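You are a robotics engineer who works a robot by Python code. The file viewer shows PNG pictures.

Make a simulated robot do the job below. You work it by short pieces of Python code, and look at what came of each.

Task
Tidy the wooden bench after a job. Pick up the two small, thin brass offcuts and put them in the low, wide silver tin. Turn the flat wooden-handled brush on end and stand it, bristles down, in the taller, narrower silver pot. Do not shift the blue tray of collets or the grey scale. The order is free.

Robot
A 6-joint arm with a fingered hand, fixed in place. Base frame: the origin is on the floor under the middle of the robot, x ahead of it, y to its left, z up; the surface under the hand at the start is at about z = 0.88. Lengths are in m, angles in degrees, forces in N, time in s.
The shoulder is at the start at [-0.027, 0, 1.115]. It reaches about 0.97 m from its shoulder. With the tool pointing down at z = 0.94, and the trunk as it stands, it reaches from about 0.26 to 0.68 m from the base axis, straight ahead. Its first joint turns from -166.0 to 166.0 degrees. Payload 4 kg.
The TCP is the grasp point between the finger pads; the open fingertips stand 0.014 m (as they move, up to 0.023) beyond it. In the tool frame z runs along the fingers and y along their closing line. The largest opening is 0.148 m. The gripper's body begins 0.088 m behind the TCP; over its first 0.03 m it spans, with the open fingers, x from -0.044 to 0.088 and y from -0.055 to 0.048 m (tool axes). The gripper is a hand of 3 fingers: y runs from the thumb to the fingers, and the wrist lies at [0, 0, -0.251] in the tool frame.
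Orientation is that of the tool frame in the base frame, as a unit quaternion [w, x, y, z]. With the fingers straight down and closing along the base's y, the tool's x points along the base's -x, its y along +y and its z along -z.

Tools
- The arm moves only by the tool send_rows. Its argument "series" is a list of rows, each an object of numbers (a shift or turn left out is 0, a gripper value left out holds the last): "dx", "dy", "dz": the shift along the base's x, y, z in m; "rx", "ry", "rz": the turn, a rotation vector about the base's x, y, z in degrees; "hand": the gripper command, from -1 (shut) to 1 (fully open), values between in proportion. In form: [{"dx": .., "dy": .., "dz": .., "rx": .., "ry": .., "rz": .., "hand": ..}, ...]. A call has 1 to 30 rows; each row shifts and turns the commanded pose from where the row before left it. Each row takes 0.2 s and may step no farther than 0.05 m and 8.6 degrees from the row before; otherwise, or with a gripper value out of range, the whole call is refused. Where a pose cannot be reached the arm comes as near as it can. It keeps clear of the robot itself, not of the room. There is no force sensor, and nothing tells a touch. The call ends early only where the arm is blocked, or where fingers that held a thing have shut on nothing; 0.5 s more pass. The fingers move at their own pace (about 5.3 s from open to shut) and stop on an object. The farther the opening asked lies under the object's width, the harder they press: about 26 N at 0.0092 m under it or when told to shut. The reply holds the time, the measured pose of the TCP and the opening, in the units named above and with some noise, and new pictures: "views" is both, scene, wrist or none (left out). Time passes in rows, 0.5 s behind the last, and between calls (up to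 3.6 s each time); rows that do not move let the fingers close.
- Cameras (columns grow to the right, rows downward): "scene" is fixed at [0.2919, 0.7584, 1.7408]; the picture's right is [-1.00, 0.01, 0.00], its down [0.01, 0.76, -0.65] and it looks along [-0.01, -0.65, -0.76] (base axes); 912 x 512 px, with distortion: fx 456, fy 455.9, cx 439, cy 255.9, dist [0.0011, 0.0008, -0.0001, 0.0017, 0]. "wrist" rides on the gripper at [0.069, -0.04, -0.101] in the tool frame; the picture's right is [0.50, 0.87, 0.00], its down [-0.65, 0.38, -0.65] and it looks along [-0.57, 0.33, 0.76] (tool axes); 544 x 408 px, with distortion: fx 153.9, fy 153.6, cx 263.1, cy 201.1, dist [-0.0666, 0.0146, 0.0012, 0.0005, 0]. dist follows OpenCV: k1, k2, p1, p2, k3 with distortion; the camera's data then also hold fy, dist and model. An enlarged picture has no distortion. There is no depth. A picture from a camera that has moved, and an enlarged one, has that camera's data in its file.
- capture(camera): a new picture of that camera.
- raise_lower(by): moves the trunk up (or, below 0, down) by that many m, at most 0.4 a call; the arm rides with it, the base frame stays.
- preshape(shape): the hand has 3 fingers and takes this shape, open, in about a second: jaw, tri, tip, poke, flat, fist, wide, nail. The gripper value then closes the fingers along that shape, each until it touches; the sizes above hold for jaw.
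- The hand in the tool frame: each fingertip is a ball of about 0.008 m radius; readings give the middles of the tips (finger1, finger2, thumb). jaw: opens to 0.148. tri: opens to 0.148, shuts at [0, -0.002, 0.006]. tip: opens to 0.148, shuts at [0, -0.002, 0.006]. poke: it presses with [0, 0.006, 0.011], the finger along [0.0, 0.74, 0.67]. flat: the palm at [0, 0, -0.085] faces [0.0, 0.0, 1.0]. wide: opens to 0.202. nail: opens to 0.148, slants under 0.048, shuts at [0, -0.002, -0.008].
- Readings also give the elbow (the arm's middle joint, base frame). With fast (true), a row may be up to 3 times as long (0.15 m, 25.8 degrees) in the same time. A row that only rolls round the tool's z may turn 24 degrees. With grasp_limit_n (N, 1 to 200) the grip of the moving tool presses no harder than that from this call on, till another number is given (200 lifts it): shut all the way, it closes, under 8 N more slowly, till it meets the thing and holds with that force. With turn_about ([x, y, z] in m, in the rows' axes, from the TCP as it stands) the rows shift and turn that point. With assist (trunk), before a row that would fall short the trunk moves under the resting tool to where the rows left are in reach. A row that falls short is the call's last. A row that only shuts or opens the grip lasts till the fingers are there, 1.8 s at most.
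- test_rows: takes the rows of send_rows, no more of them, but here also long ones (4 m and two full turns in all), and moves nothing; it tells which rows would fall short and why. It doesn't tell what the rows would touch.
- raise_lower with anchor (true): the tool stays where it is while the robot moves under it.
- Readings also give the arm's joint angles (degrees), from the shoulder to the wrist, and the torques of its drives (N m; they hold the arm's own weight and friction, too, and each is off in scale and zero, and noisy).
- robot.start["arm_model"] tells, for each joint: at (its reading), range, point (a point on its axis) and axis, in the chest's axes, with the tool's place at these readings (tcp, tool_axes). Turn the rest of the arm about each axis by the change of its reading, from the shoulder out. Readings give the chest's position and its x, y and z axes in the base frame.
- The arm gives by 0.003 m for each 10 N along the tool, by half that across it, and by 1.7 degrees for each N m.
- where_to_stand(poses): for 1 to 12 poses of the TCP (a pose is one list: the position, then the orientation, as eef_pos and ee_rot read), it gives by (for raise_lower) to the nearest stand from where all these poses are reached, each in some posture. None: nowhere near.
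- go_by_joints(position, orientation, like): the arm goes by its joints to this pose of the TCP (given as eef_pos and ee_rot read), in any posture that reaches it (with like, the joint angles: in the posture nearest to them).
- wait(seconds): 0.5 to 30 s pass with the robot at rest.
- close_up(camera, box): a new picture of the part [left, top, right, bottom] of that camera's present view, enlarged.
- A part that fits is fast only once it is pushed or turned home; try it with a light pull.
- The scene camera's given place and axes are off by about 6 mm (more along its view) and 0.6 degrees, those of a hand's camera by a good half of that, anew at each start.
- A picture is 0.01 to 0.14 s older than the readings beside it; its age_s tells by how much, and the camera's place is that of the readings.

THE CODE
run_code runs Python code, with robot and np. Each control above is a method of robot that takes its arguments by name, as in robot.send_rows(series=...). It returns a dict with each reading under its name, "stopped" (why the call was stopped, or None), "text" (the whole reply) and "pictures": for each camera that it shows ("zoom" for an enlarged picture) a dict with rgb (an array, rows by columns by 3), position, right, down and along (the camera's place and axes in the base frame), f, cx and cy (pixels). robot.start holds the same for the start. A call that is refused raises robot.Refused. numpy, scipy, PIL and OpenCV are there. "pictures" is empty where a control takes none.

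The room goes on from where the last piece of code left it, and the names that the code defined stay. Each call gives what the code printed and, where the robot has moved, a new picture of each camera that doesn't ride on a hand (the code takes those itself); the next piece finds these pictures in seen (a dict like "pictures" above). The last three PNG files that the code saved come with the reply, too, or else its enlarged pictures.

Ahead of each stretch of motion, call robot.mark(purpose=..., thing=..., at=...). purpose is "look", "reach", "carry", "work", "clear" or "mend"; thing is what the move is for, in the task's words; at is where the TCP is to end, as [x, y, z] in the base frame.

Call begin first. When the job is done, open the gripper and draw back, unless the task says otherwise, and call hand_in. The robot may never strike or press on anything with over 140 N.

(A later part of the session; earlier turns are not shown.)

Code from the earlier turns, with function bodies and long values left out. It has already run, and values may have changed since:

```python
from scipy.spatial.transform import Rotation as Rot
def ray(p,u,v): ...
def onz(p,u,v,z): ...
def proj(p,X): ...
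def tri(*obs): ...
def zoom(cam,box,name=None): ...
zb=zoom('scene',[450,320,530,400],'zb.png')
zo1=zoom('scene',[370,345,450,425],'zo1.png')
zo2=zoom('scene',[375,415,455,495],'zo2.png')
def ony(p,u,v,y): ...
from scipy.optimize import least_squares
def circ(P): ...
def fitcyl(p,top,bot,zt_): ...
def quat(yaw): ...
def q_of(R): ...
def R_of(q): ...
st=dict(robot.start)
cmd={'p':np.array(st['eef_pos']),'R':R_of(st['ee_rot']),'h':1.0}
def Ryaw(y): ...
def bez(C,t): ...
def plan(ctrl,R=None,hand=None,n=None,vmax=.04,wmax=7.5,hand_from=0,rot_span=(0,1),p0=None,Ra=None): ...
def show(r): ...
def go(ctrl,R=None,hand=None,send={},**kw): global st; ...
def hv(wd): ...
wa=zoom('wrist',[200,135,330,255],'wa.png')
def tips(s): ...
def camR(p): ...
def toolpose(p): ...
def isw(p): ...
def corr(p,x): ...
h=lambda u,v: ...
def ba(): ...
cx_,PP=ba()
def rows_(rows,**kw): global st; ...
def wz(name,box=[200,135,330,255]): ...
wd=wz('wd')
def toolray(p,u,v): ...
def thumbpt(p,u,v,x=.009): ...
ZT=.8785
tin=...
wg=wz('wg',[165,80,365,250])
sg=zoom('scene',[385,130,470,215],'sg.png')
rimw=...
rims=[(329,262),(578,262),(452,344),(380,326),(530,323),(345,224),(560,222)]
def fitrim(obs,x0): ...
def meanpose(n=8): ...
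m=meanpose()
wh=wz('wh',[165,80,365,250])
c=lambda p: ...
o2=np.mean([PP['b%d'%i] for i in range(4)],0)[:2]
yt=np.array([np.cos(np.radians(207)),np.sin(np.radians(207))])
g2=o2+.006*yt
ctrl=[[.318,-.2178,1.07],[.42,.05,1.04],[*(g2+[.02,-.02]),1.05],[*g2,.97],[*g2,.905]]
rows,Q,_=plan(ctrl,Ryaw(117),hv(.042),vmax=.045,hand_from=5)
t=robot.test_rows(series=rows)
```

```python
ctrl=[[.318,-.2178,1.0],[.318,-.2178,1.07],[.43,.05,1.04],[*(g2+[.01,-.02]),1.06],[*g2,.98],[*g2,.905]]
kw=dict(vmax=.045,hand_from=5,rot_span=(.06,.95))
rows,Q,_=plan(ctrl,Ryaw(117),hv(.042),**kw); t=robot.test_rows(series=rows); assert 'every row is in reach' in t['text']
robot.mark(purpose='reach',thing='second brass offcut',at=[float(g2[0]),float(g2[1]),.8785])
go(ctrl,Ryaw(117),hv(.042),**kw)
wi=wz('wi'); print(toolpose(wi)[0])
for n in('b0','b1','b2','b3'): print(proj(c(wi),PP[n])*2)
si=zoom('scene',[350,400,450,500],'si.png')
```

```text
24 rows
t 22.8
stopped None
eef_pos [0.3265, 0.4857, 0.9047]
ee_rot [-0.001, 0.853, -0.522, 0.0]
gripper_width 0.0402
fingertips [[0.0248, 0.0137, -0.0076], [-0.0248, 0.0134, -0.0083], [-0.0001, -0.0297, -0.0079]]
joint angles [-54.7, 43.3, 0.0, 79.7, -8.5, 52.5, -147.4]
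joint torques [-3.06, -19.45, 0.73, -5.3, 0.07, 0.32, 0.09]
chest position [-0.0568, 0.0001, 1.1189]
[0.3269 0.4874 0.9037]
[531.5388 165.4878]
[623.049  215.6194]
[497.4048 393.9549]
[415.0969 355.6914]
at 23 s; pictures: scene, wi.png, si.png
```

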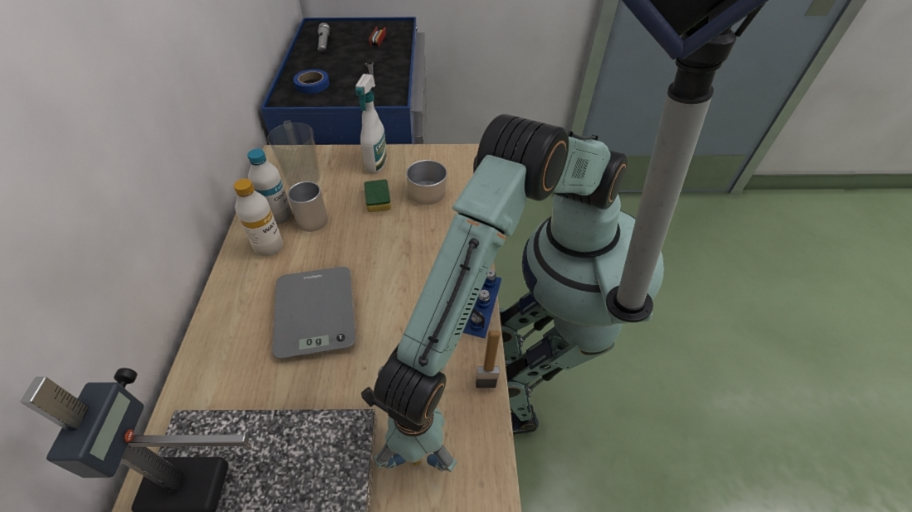

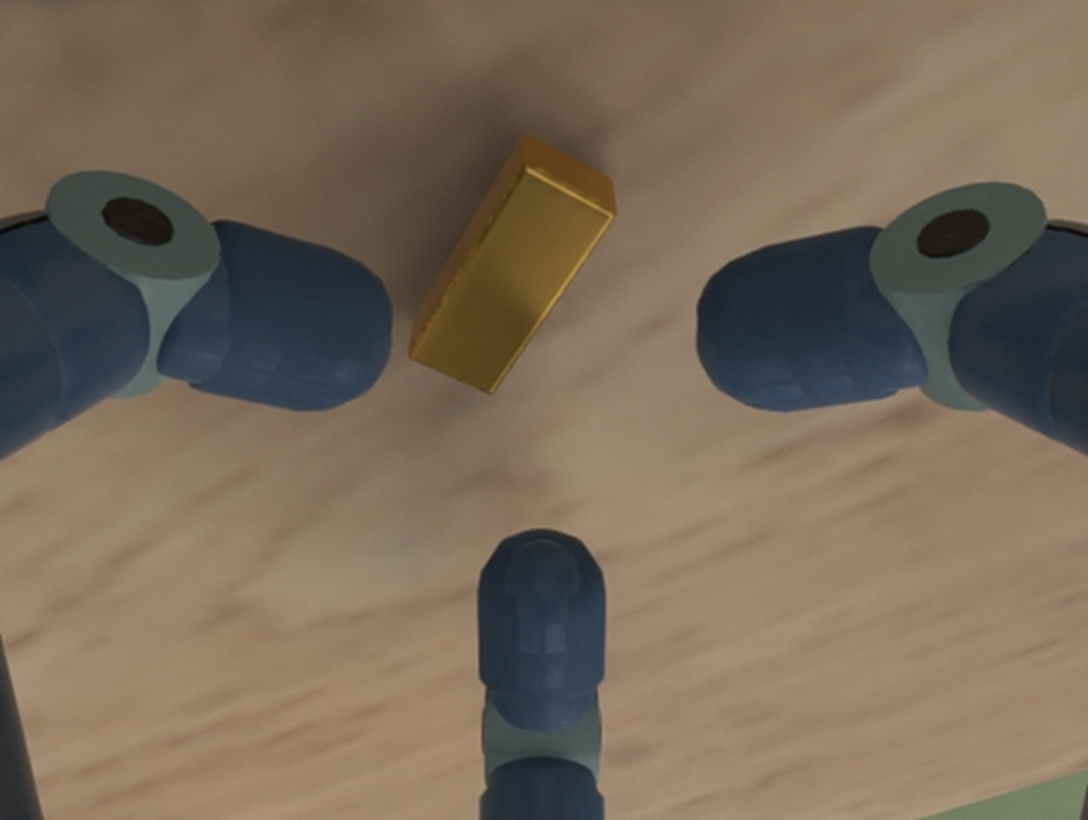

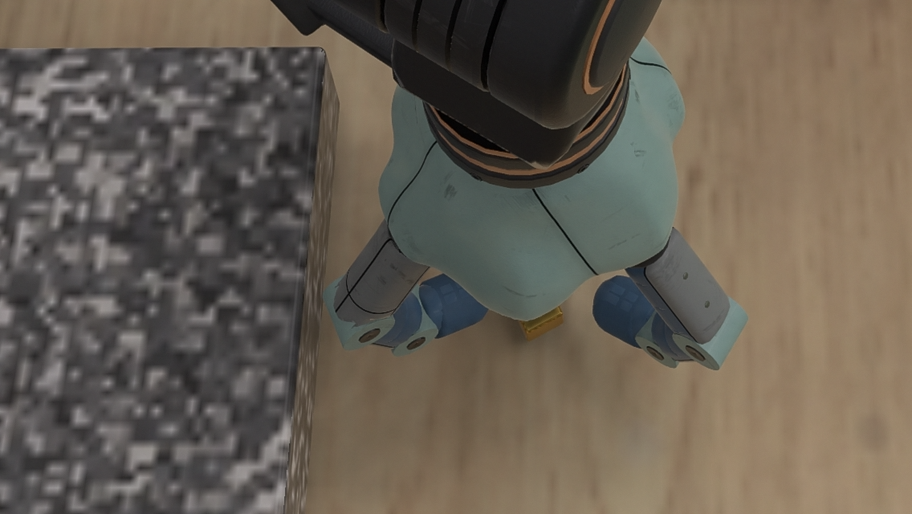

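```python
def tool_on(p,qs,zt_):
    out=[]
    for q in qs:
        o,d=toolray(p,*h(*q)); out.append(o+d*(zt_-o[2])/d[2])
    return np.array(out)
A=tool_on(wi,[(526,165),(617,214),(491,395),(408,356)],.9045-.888); print(A,A.mean(0))
B=tool_on(wd,[(509,289),(616,341),(472,527),(377,488)],-.0095); print(B.mean(0))
sh_=cmd['R'].apply([A.mean(0)[0],A.mean(0)[1]+.006,0]); print(sh_)
assert np.linalg.norm(sh_)<.004
cmd['p'][2]=.9045
g=cmd['p'][:2]+sh_[:2]
go([[*g,.892],[*g,.8785]],n=4)
wj=wz('wj'); print(toolpose(wj)[0])
```

```text
[[ 0.0188 -0.0131  0.0165]
 [ 0.0189  0.0003  0.0165]
 [-0.015   0.0004  0.0165]
 [-0.0148 -0.0132  0.0165]] [ 0.002  -0.0064  0.0165]
[-0.0004 -0.007  -0.0095]
[ 0.0012 -0.0016  0.    ]
4 rows
t 23.9
stopped None
eef_pos [0.3277, 0.4817, 0.8798]
ee_rot [-0.001, 0.853, -0.522, 0.0]
gripper_width 0.0404
fingertips [[0.0248, 0.0137, -0.0076], [-0.0248, 0.0134, -0.0083], [-0.0001, -0.0297, -0.0079]]
joint angles [-54.2, 45.2, 0.0, 80.4, -8.8, 49.7, -147.4]
joint torques [-2.41, -17.49, 1.16, -4.76, 0.06, 0.29, -0.01]
chest position [-0.057, -0.0002, 1.1189]
[0.3277 0.484  0.8784]
at 24 s; pictures: scene, wj.png
```

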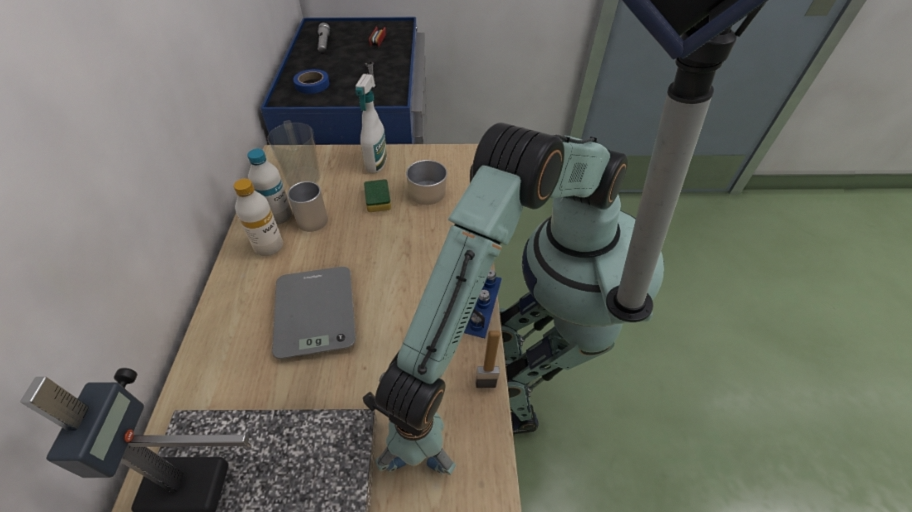

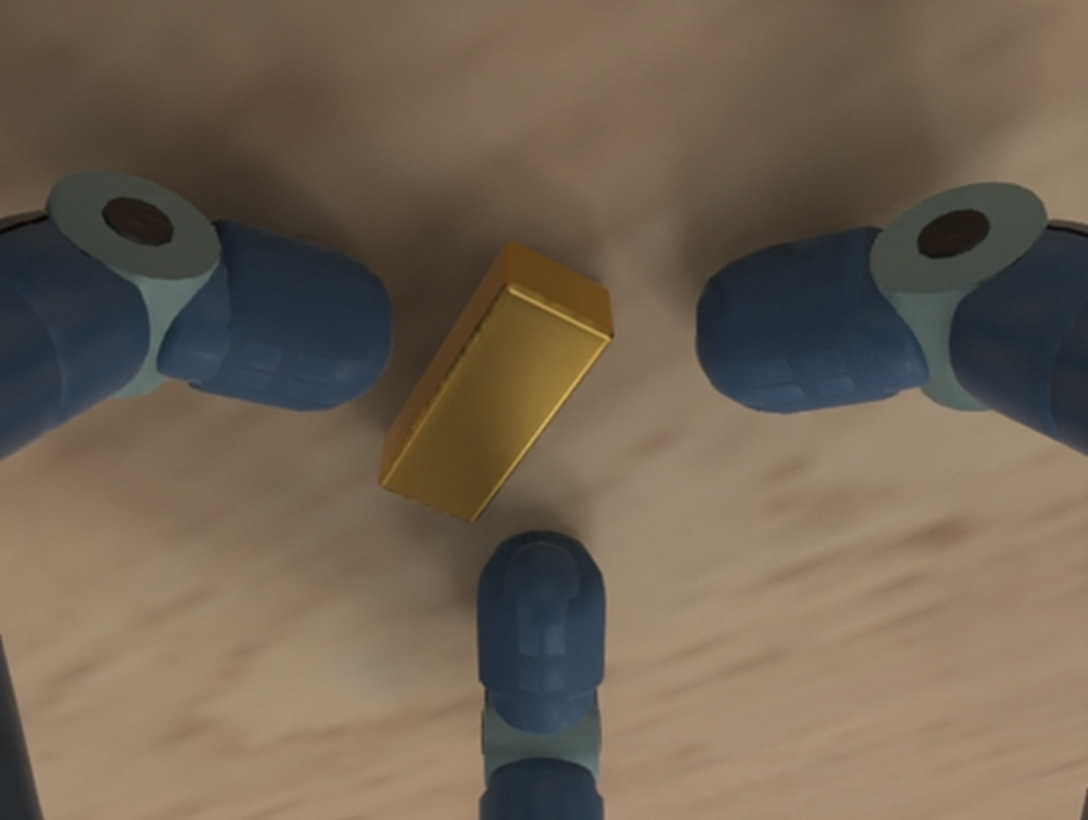

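```python
rows_([{'hand':-1},{'hand':-1}],grasp_limit_n=5)
assert .012<st['gripper_width']<.024
zt2=zoom('scene',[385,140,470,225],'zt2.png')
robot.mark(purpose='carry',thing='second brass offcut',at=[.319,-.219,.948])
rows_([{'dz':.005},{'dz':.008},{'dz':.008},{'dz':.008}])
wk=wz('wk')
```

```text
t 26.0
stopped None
eef_pos [0.3279, 0.4828, 0.8796]
ee_rot [-0.001, 0.853, -0.522, 0.0]
gripper_width 0.0178
fingertips [[0.0122, 0.0077, -0.0089], [-0.0108, 0.0068, -0.0095], [0.0, -0.0185, -0.0087]]
joint angles [-54.2, 45.3, 0.0, 80.5, -8.9, 49.6, -147.4]
joint torques [-3.7, -19.06, 0.92, -5.24, 0.11, 0.6, 0.08]
chest position [-0.0569, -0.0, 1.1189]
t 27.3
stopped None
eef_pos [0.3266, 0.4826, 0.907]
ee_rot [-0.001, 0.853, -0.522, 0.0]
gripper_width 0.0173
fingertips [[0.0122, 0.0077, -0.0089], [-0.0103, 0.0074, -0.0084], [-0.0001, -0.0185, -0.0079]]
joint angles [-54.5, 42.7, 0.0, 80.2, -8.5, 52.5, -147.6]
joint torques [-3.44, -19.56, 0.44, -6.01, 0.11, 0.5, 0.11]
chest position [-0.0568, 0.0002, 1.1189]
at 27 s; pictures: scene, zt2.png, wk.png
```

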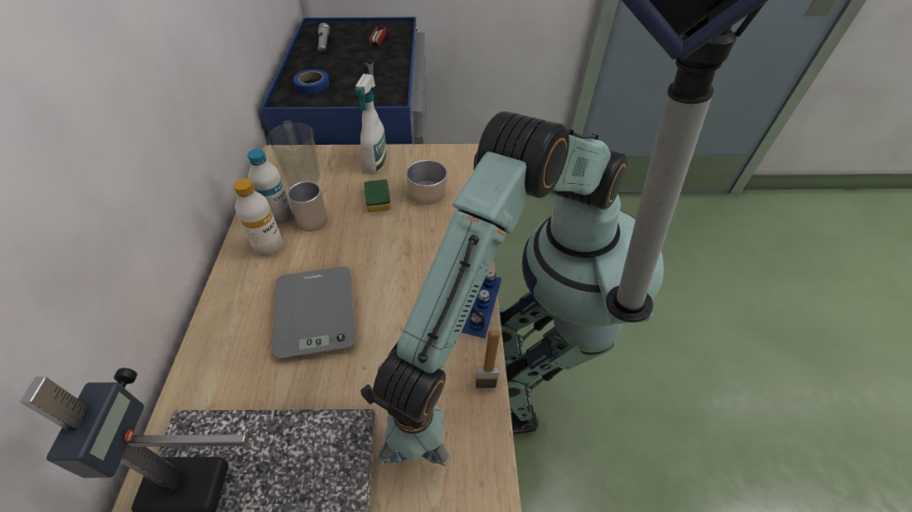

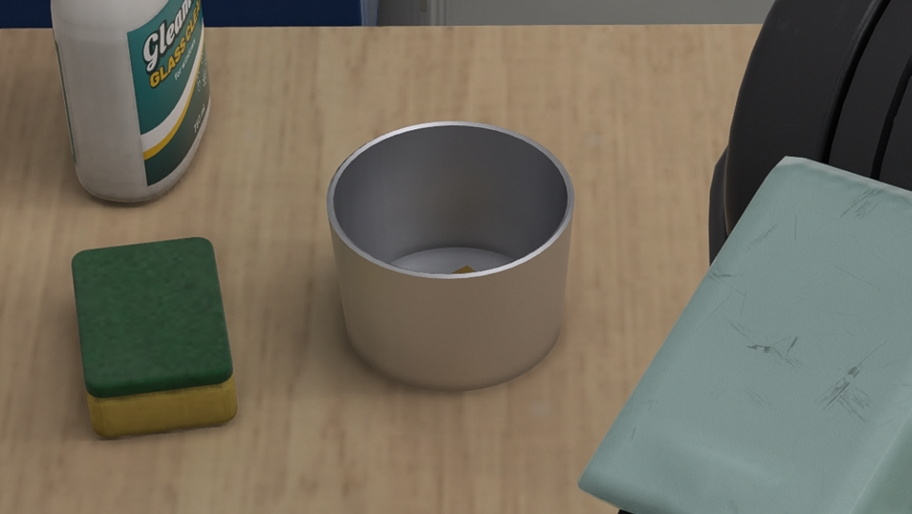

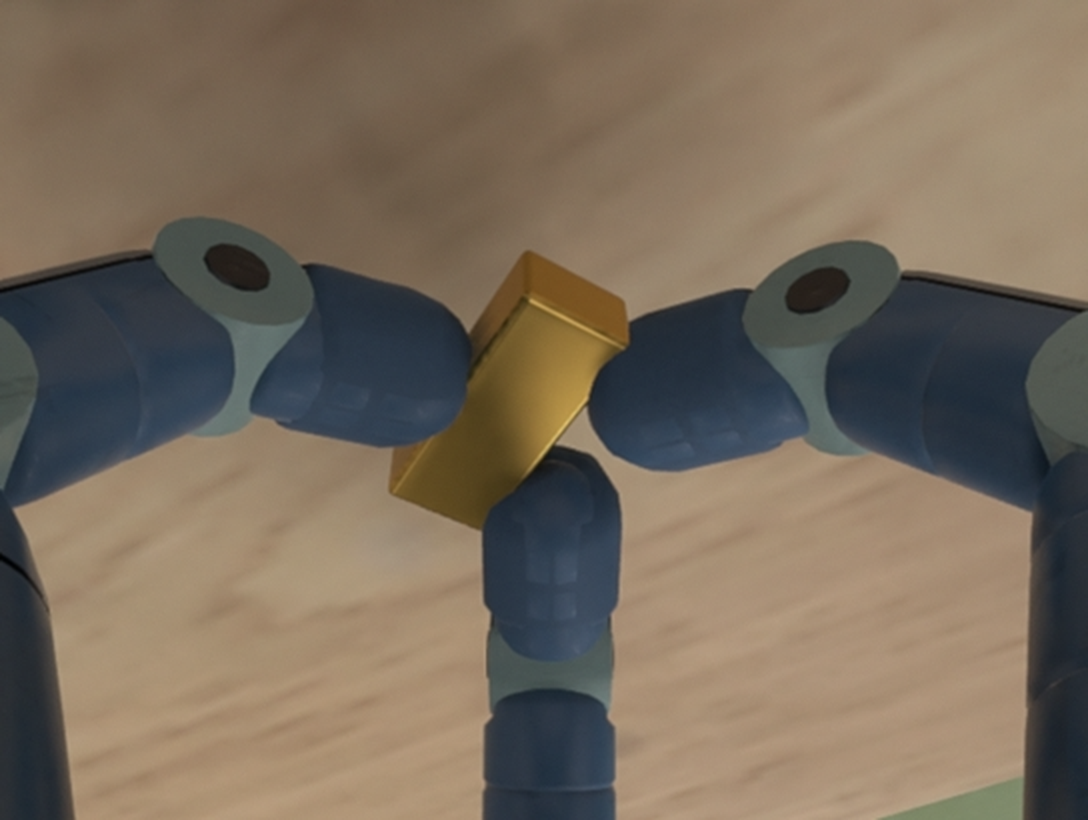

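```python
P1=np.array([onz(c(wh),*h(*q),.891) for q in [(523,332),(576,366),(499,474),(453,451)]]); print(P1,P1.mean(0))
tc=np.array([.320,-.2205])
yt=np.array([np.cos(np.radians(125)),np.sin(np.radians(125))])
g=P1.mean(0)[:2]+(.018+.006)*yt; print(g,g-tc)
assert np.linalg.norm(g-tc)<.025
robot.mark(purpose='carry',thing='second brass offcut',at=[float(g[0]),float(g[1]),.951])
cmd['p']=np.array([.3276,.4828,.9075])
ctrl=[[.3276,.4828,1.0],[.335,.46,1.05],[.43,.08,1.04],[*g,1.07],[*g,1.01],[*g,.951]]
kw=dict(vmax=.042,rot_span=(.05,.95))
rows,Q,_=plan(ctrl,Ryaw(35),**kw); t=robot.test_rows(series=rows); print(Q[::2]); assert 'every row is in reach' in t['text']
go(ctrl,Ryaw(35),**kw)
wl=wz('wl',[165,80,365,250])
sl=zoom('scene',[385,130,470,215],'sl.png')
```

```text
[[ 0.3125 -0.2387  0.891 ]
 [ 0.3039 -0.2275  0.891 ]
 [ 0.3305 -0.2073  0.891 ]
 [ 0.3388 -0.2172  0.891 ]] [ 0.3214 -0.2227  0.891 ]
[ 0.3077 -0.203 ] [-0.0123  0.0175]
[[ 0.3276  0.4828  0.9075]
 [ 0.3277  0.4824  0.9223]
 [ 0.3308  0.4691  0.9639]
 [ 0.3411  0.408   1.0025]
 [ 0.3496  0.3293  1.0212]
 [ 0.3544  0.2486  1.0315]
 [ 0.3556  0.1673  1.0373]
 [ 0.3532  0.0859  1.04  ]
 [ 0.3471  0.0047  1.0393]
 [ 0.3368 -0.0759  1.0339]
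 [ 0.3217 -0.1543  1.0183]
 [ 0.3093 -0.1986  0.9837]
 [ 0.3077 -0.203   0.9547]]
25 rows
t 32.6
stopped None
eef_pos [0.3079, -0.2031, 0.951]
ee_rot [0.0, -0.301, 0.954, 0.0]
gripper_width 0.0166
fingertips [[0.0131, 0.0072, -0.0085], [-0.0103, 0.0074, -0.0084], [-0.0001, -0.0185, -0.0079]]
joint angles [32.5, 11.7, 0.0, 124.9, 7.5, 36.6, -163.4]
joint torques [0.11, -11.43, 0.74, -4.06, 0.11, 0.33, 0.04]
chest position [-0.0568, 0.0001, 1.1189]
at 33 s; pictures: scene, wl.png, sl.png
```

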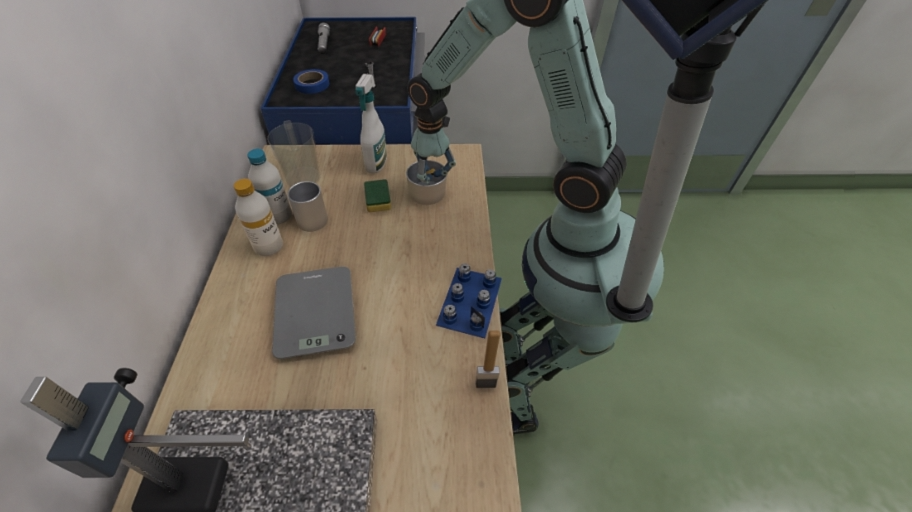

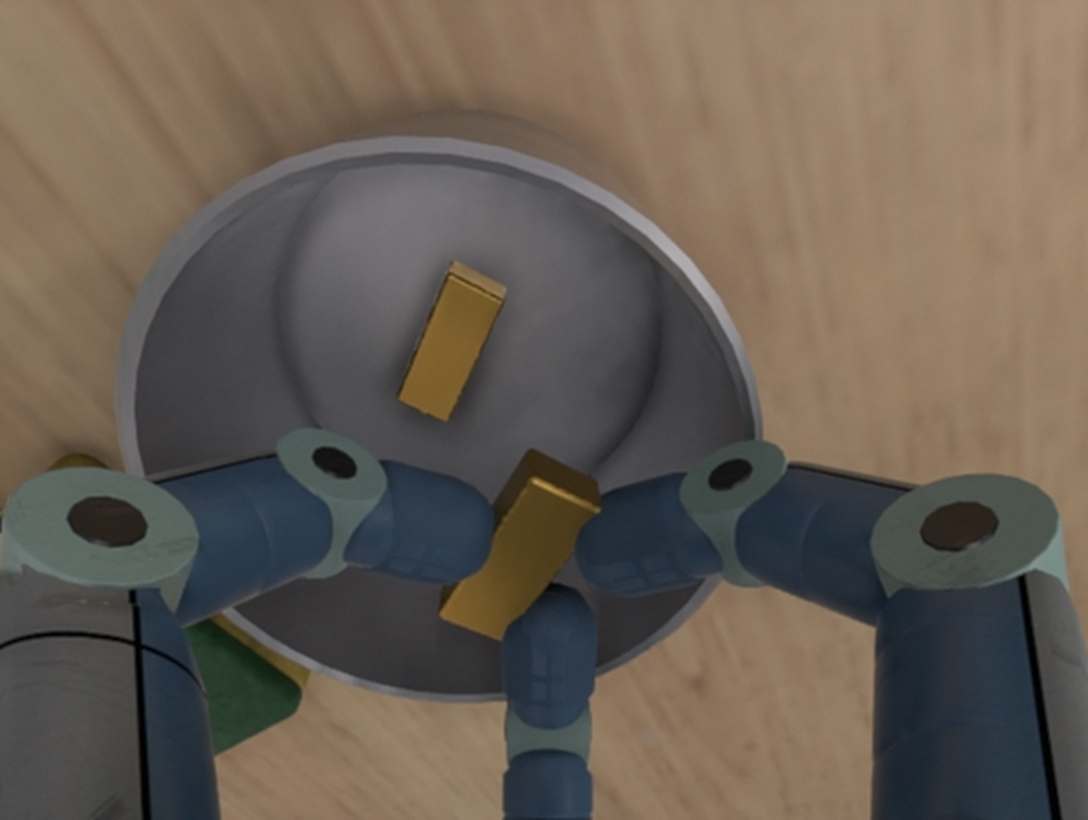

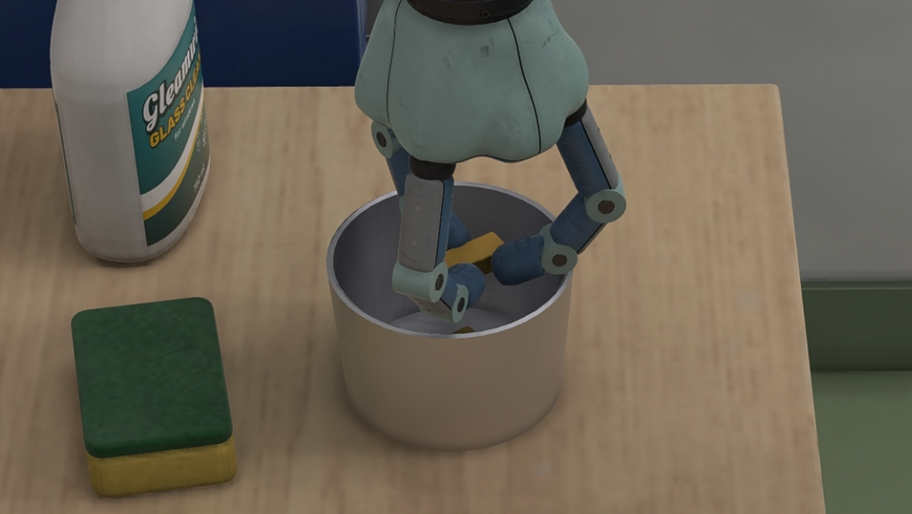

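```python
robot.mark(purpose='clear',thing='second brass offcut',at=[float(g[0]),float(g[1]),.951])
rows_([{'hand':hv(.032)}])
wm=wz('wm',[165,80,365,250])
zb2=zoom('scene',[450,320,530,400],'zb2.png')
zp2=zoom('scene',[265,160,350,245],'zp2.png')
bc=np.mean([PP['f%d'%i] for i in range(4)],0); print('brush',bc)
print('top',ony(c(zb),483,82,bc[1]),ony(c(zb),446,92,bc[1]),ony(c(zb),521,92,bc[1]))
for P in ([.62,-.103],[.61,-.101]):
  print(P,[(zz,robot.where_to_stand(poses=[[*P,zz]+quat(-10)])['text']) for zz in(1.04,1.05,1.06,1.07,1.08,1.09,1.10,1.11)])
```

```text
t 33.8
stopped None
eef_pos [0.308, -0.2032, 0.9515]
ee_rot [0.001, -0.301, 0.954, -0.001]
gripper_width 0.0322
fingertips [[0.0202, 0.0121, -0.0082], [-0.0204, 0.0127, -0.0095], [0.0003, -0.0252, -0.0076]]
joint angles [32.5, 11.6, 0.0, 125.0, 7.5, 36.6, -163.3]
joint torques [0.35, -10.84, 0.62, -4.1, 0.17, 0.41, 0.04]
chest position [-0.0568, 0.0001, 1.1189]
brush [0.1945 0.3531 0.9434]
top [0.1959 0.3531 1.0753] [0.205  0.3531 1.0704] [0.1855 0.3531 1.0704]
[0.62, -0.103] [(1.04, 'by: 0.0'), (1.05, 'by: 0.0'), (1.06, 'by: 0.0'), (1.07, 'by: 0.0'), (1.08, 'by: None'), (1.09, 'by: None'), (1.1, 'by: None'), (1.11, 'by: None')]
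[0.61, -0.101] [(1.04, 'by: 0.0'), (1.05, 'by: 0.0'), (1.06, 'by: 0.0'), (1.07, 'by: 0.0'), (1.08, 'by: 0.0'), (1.09, 'by: 0.0'), (1.1, 'by: 0.0'), (1.11, 'by: None')]
at 34 s; pictures: scene, wm.png, zb2.png, zp2.png
```

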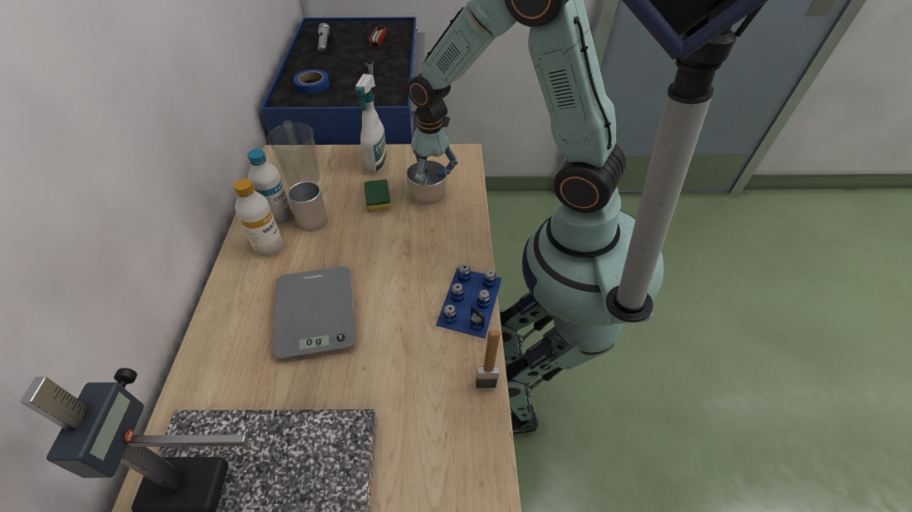

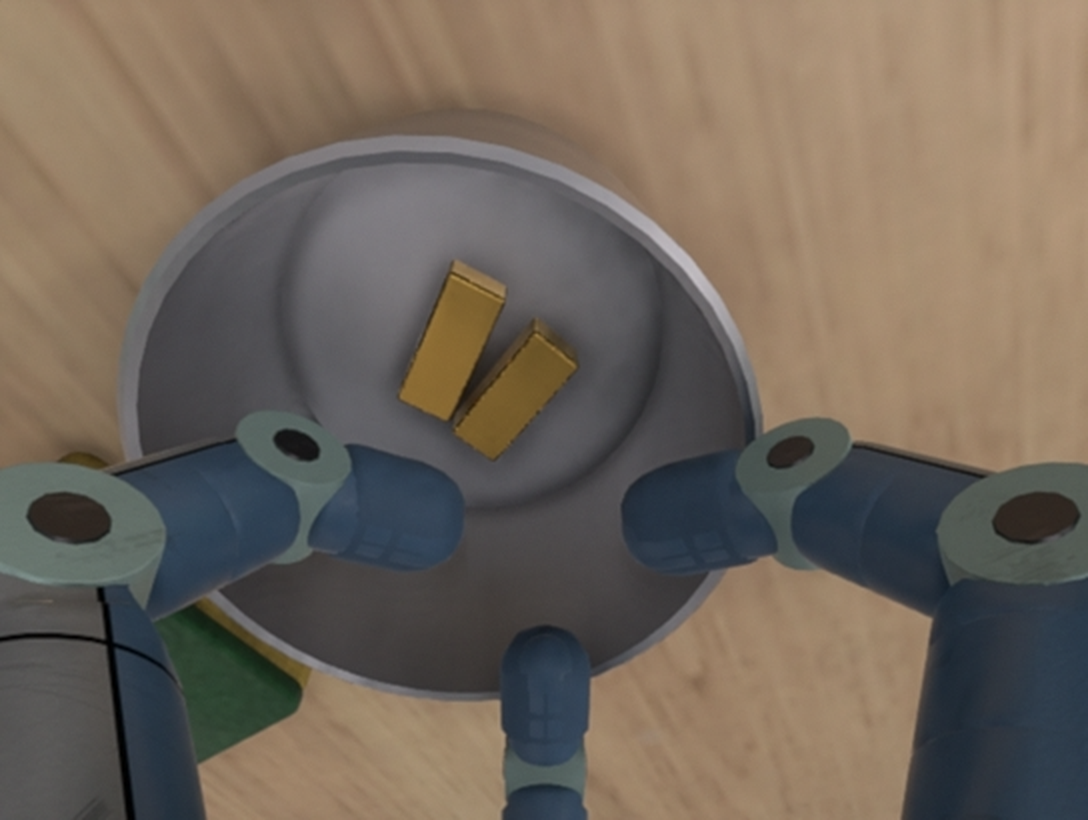

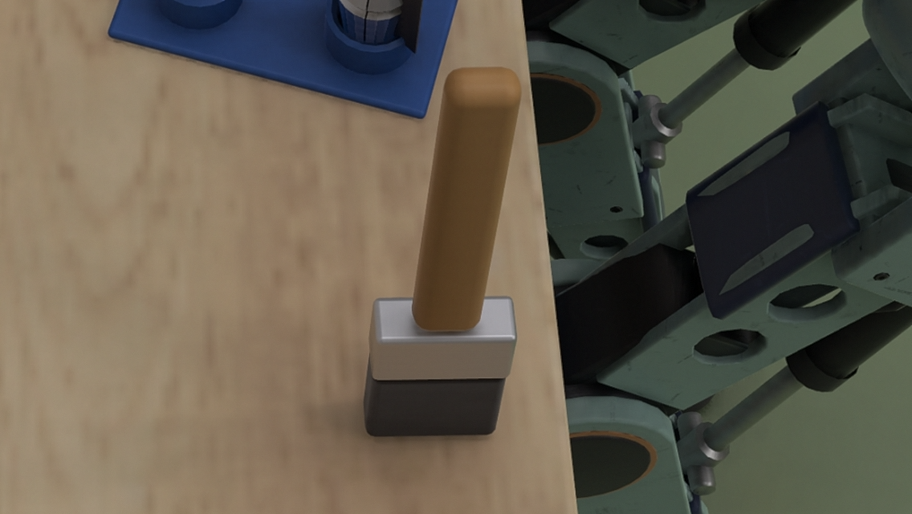

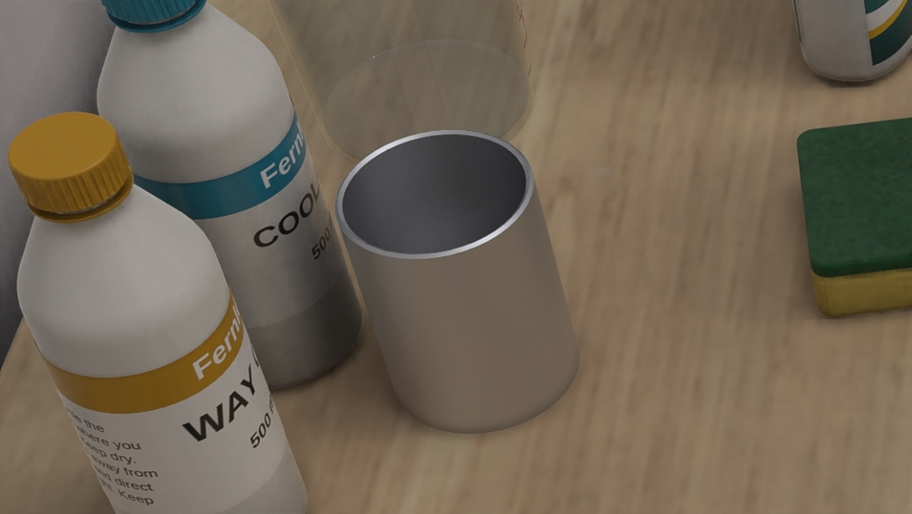

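```python
gb=np.array([.1952,.3566])
ctrl=[[*g,1.02],[.33,-.17,1.12],[.40,.10,1.15],[*(gb+[.02,-.02]),1.17],[*gb,1.15],[*gb,1.092]]
kw=dict(vmax=.045,hand_from=4,rot_span=(.06,.95))
rows,Q,_=plan(ctrl,Ryaw(0),hv(.047),**kw); t=robot.test_rows(series=rows); print(Q[::2]); assert 'every row is in reach' in t['text']
robot.mark(purpose='reach',thing='wooden-handled brush',at=[float(gb[0]),float(gb[1]),1.04])
go(ctrl,Ryaw(0),hv(.047),**kw)
wn=wz('wn',[200,100,330,220]); print(toolpose(wn)[0])
sn=zoom('scene',[440,285,550,395],'sn.png')
for n in('f0','f1','f2','f3'): print(proj(c(wn),PP[n])*2)
print(proj(c(wn),[.1952,.3531,1.075])*2)
```

```text
[[ 0.3077 -0.203   0.951 ]
 [ 0.3084 -0.2016  0.9711]
 [ 0.3162 -0.176   1.0246]
 [ 0.325  -0.1046  1.0755]
 [ 0.3236 -0.0216  1.1067]
 [ 0.3124  0.064   1.1273]
 [ 0.2921  0.1495  1.1404]
 [ 0.2629  0.2331  1.1465]
 [ 0.2244  0.3127  1.1413]
 [ 0.197   0.3544  1.1119]
 [ 0.1952  0.3566  1.092 ]]
20 rows
t 38.1
stopped None
eef_pos [0.1949, 0.3573, 1.0929]
ee_rot [0.0, 0.0, 1.0, -0.001]
gripper_width 0.0484
fingertips [[0.0269, 0.0154, -0.0076], [-0.0281, 0.016, -0.0083], [0.0002, -0.031, -0.0075]]
joint angles [-62.4, 5.7, 0.0, 109.3, -8.3, 61.7, -23.9]
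joint torques [-1.85, -9.65, 0.92, -5.75, 0.24, 0.38, 0.0]
chest position [-0.0569, 0.0001, 1.1189]
[0.1949 0.3583 1.0916]
[456.6277 307.0418]
[501.0606 335.1822]
[537.0465 149.7542]
[585.7633 181.6022]
[507.2337 546.8693]
at 38 s; pictures: scene, wn.png, sn.png
```

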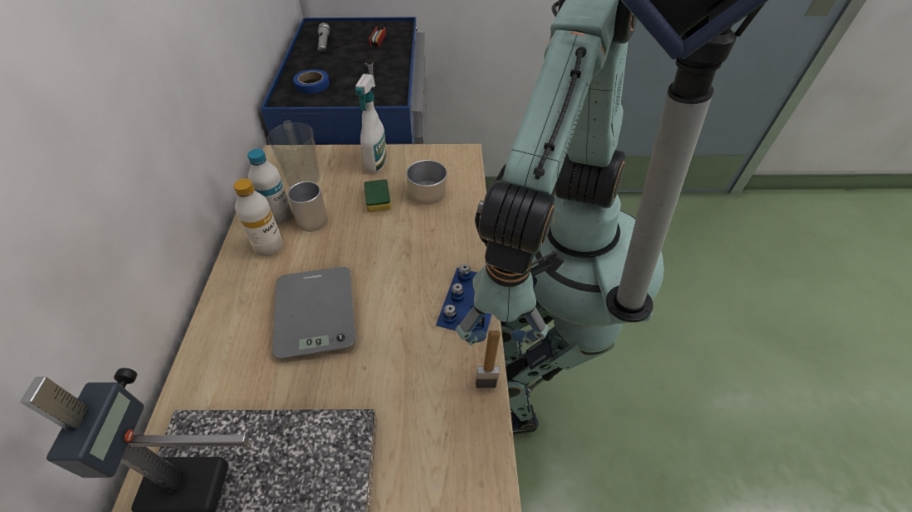

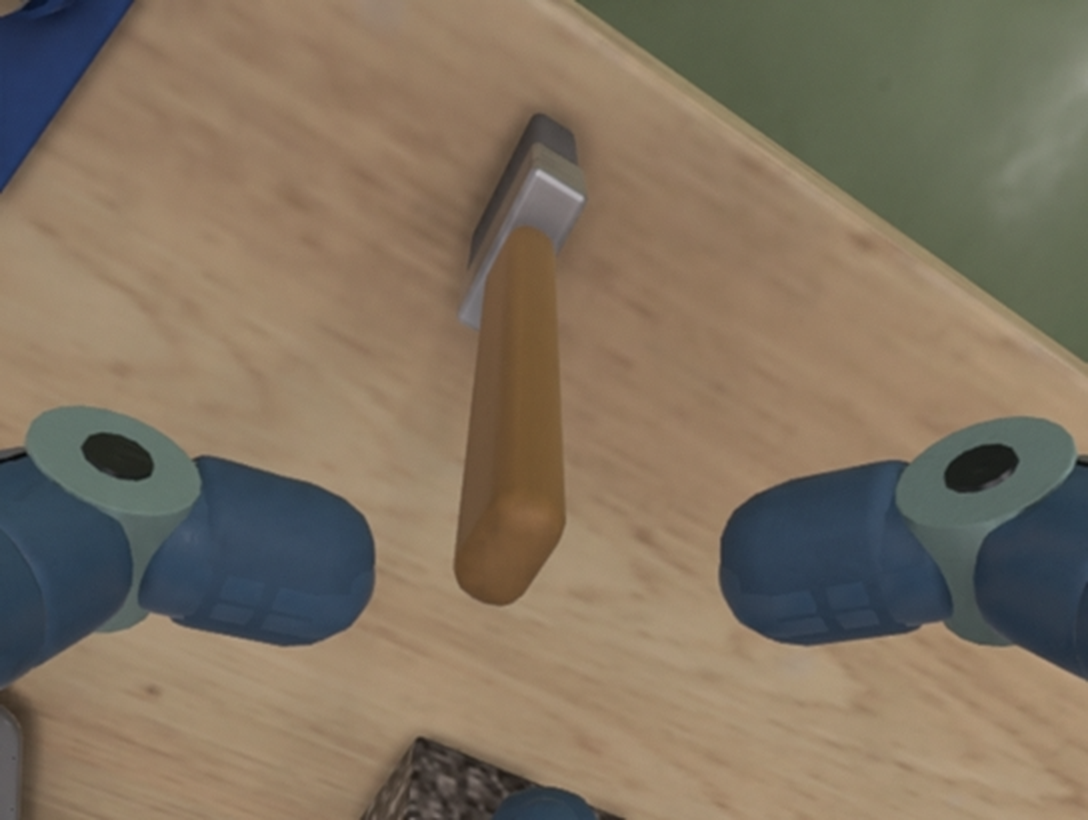

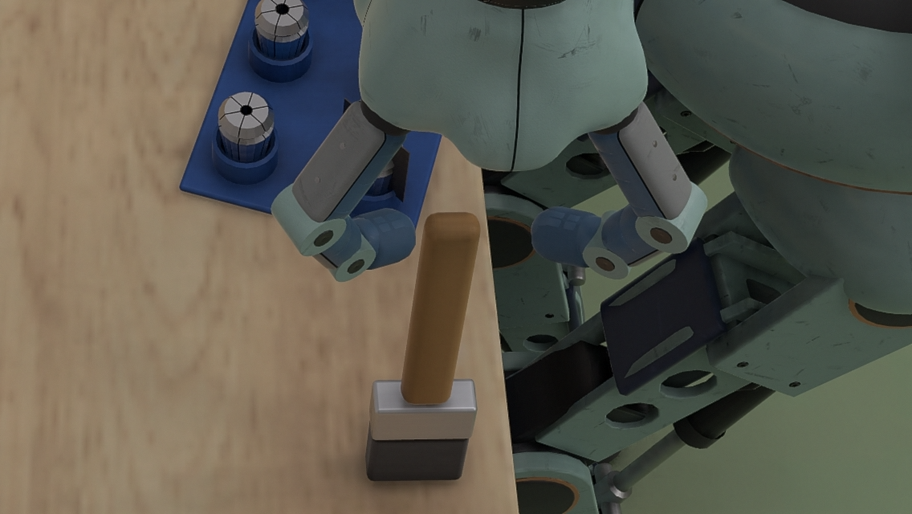

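```python
print(tri((c(wn),*h(511,549)),(c(sn),453,222)))
for a,b in [((376,299),(459,319)),((512,298),(537,164)),((515,340),(587,196))]: print(tri((c(zb),*a),(c(wn),*h(*b))))
print(tool_on(wn,[(511,549)],.0175),tool_on(wn,[(459,319),(537,164),(587,196)],1.092-.9435))
for X in tips(st): print(X,proj(c(sn),X))
print(proj(c(sn),[.195,.3725,1.10]),proj(c(sn),[.195,.353,1.075]))
# silhouette of handle -> thickness
print(tool_on(wn,[(455,565),(565,515),(500,605),(505,490)],.021))
```

```text
(array([0.1953, 0.3532, 1.0756]), [0.00047645465913044615, 0.00047645465913064353])
(array([0.215 , 0.3483, 0.9474]), [0.0004403208680644304, 0.0004403208680644375])
(array([0.1754, 0.3476, 0.9467]), [0.0008152515156413548, 0.0008152515156413179])
(array([0.1755, 0.3608, 0.9463]), [0.0006962336671031836, 0.0006962336671031452])
[[-0.0008 -0.0044  0.0175]] [[-0.0222 -0.0091  0.1485]
 [ 0.0179 -0.0101  0.1485]
 [ 0.018   0.0033  0.1485]]
[0.168  0.3727 1.1005] [545.8456 234.06  ]
[0.223  0.3733 1.1012] [384.709  234.5275]
[0.1947 0.3263 1.1005] [456.2484 120.314 ]
[466.439  234.2321] [454.683  223.2756]
[[-0.0092 -0.0091  0.021 ]
 [ 0.006   0.0005  0.021 ]
 [-0.0122  0.0001  0.021 ]
 [ 0.0052 -0.0088  0.021 ]]
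at 38 s; pictures: none, as the robot has not moved
```

```python
gb2=cmd['p'][:2]+[.0018,-.001]
go([[*gb2,1.075],[*gb2,1.038]],n=6)
wo_=wz('wo2',[200,135,330,255]); print(toolpose(wo_)[0])
so=zoom('scene',[440,300,550,410],'so.png')
for zz in(-.008,-.0375):
    print(proj(c(wo_),toolpose(wo_)[0]+toolpose(wo_)[1].apply([0,-.003,zz]))*2)
```

```text
6 rows
t 39.8
stopped None
eef_pos [0.1978, 0.3567, 1.0377]
ee_rot [0.0, 0.0, 1.0, 0.0]
gripper_width 0.0484
fingertips [[0.0269, 0.0154, -0.0076], [-0.0281, 0.016, -0.0083], [0.0002, -0.031, -0.0075]]
joint angles [-61.1, 9.5, 0.0, 114.0, -9.0, 53.0, -23.8]
joint torques [-2.19, -10.0, 1.37, -5.45, 0.09, 0.42, 0.05]
chest position [-0.0568, 0.0001, 1.1189]
[0.1977 0.3576 1.0364]
[520.0191 421.4203]
[518.4162 610.28  ]
at 40 s; pictures: scene, wo2.png, so.png
```

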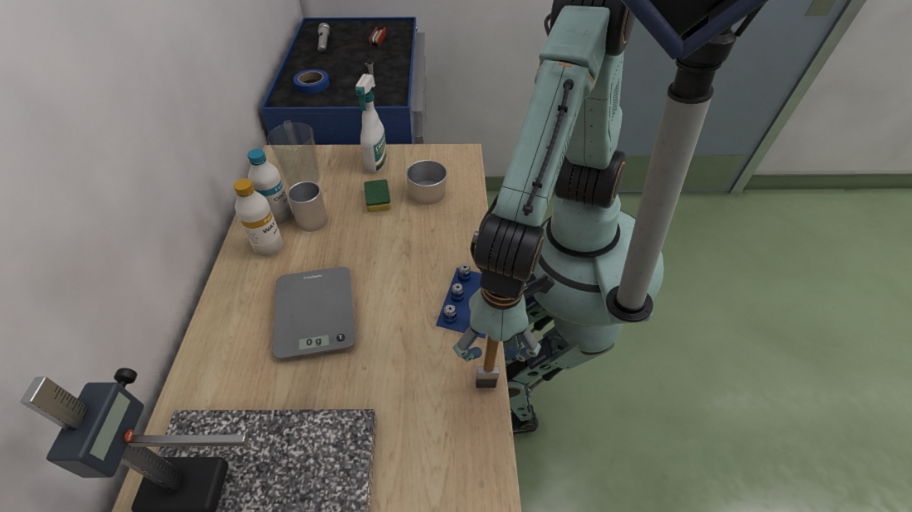

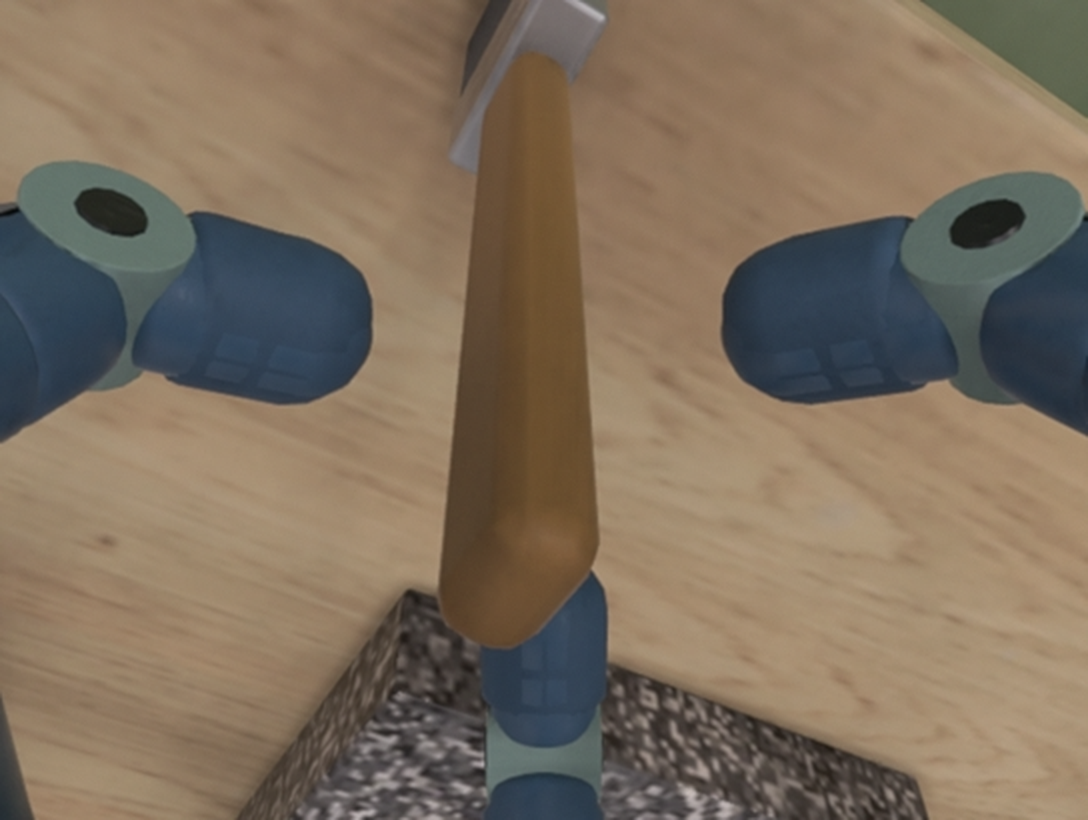

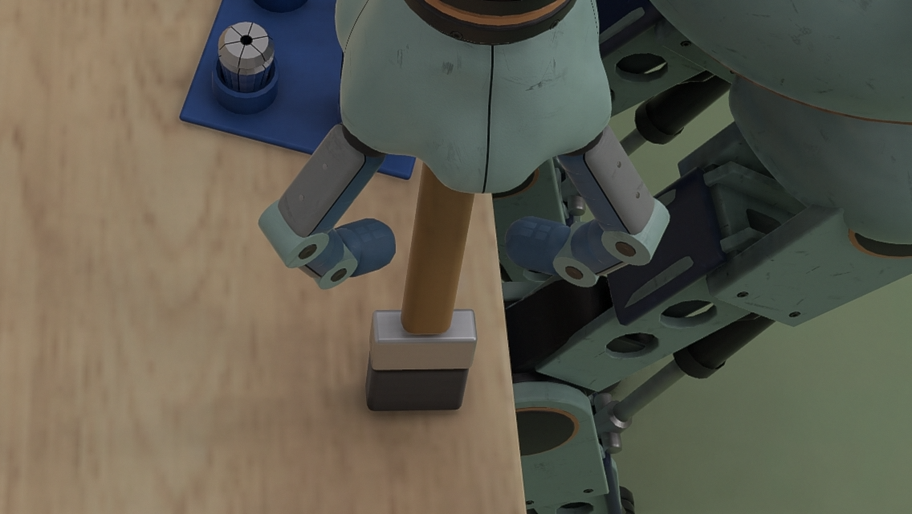

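```python
rows_([{'hand':-1},{'hand':-1}],grasp_limit_n=10)
wq=wz('wq',[200,110,330,240]); print(toolpose(wq)[0])
sq=zoom('scene',[440,300,550,410],'sq.png')
```

```text
t 41.9
stopped None
eef_pos [0.1978, 0.3568, 1.0375]
ee_rot [0.0, 0.0, 1.0, 0.0]
gripper_width 0.0155
fingertips [[0.0114, 0.0074, -0.0082], [-0.0125, 0.0079, -0.0086], [-0.0005, -0.0164, -0.0092]]
joint angles [-61.1, 9.5, 0.0, 114.0, -9.0, 53.0, -23.8]
joint torques [-2.61, -10.67, 0.76, -5.62, 0.14, 0.49, 0.07]
chest position [-0.0568, 0.0001, 1.1189]
[0.1977 0.3576 1.0362]
at 42 s; pictures: scene, wq.png, sq.png
```

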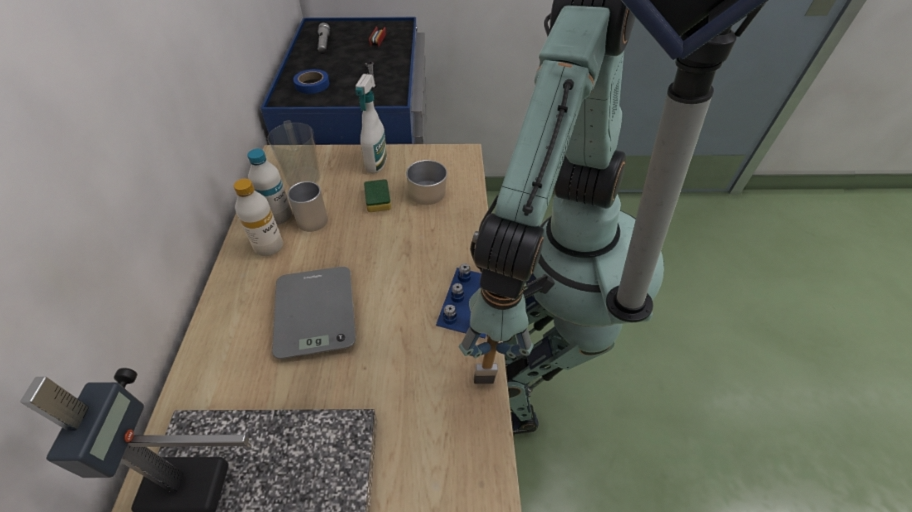

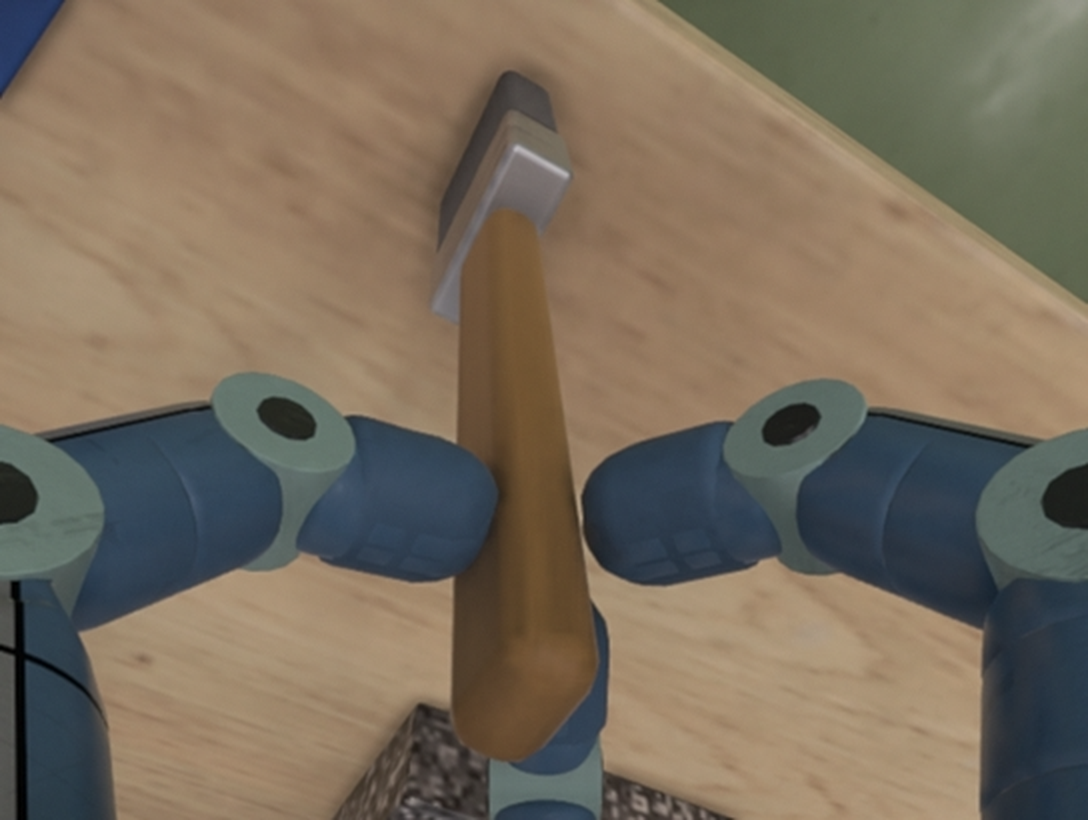

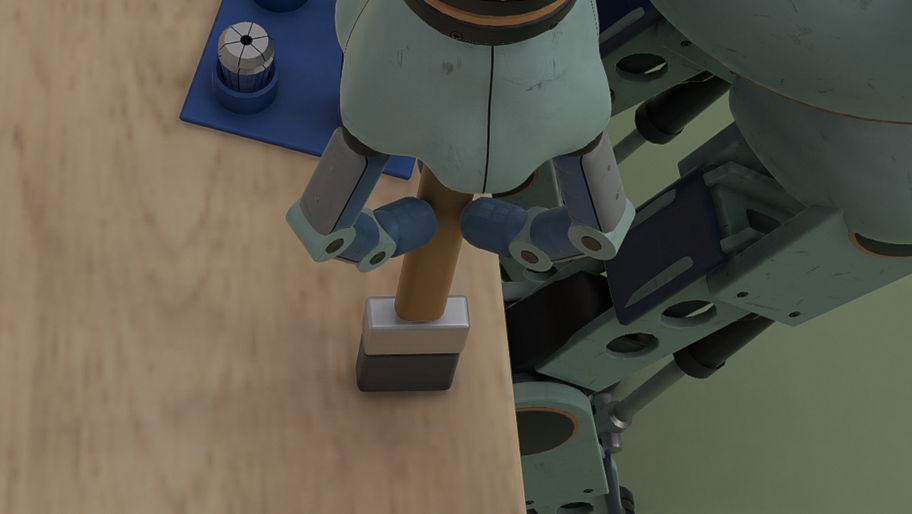

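```python
cmd['p']=np.array([.1976,.3566,1.0376])
robot.mark(purpose='carry',thing='wooden-handled brush',at=[.615,-.10,1.042])
go([[.1976,.3566,1.085],[.215,.35,1.11]],n=6)
wr=wz('wr',[200,110,330,240]); print(toolpose(wr)[0])
sr=zoom('scene',[430,280,540,390],'sr.png')
```

```text
6 rows
t 43.6
stopped None
eef_pos [0.2143, 0.35, 1.1096]
ee_rot [0.0, 0.0, 1.0, 0.0]
gripper_width 0.0154
fingertips [[0.0114, 0.0074, -0.0082], [-0.0125, 0.0079, -0.0086], [-0.0005, -0.0164, -0.0092]]
joint angles [-59.7, 4.9, 0.0, 106.6, -7.8, 64.6, -27.2]
joint torques [-1.86, -9.42, 1.02, -6.77, 0.03, 0.51, 0.07]
chest position [-0.0568, 0.0001, 1.1189]
[0.2154 0.3509 1.1096]
at 44 s; pictures: scene, wr.png, sr.png
```

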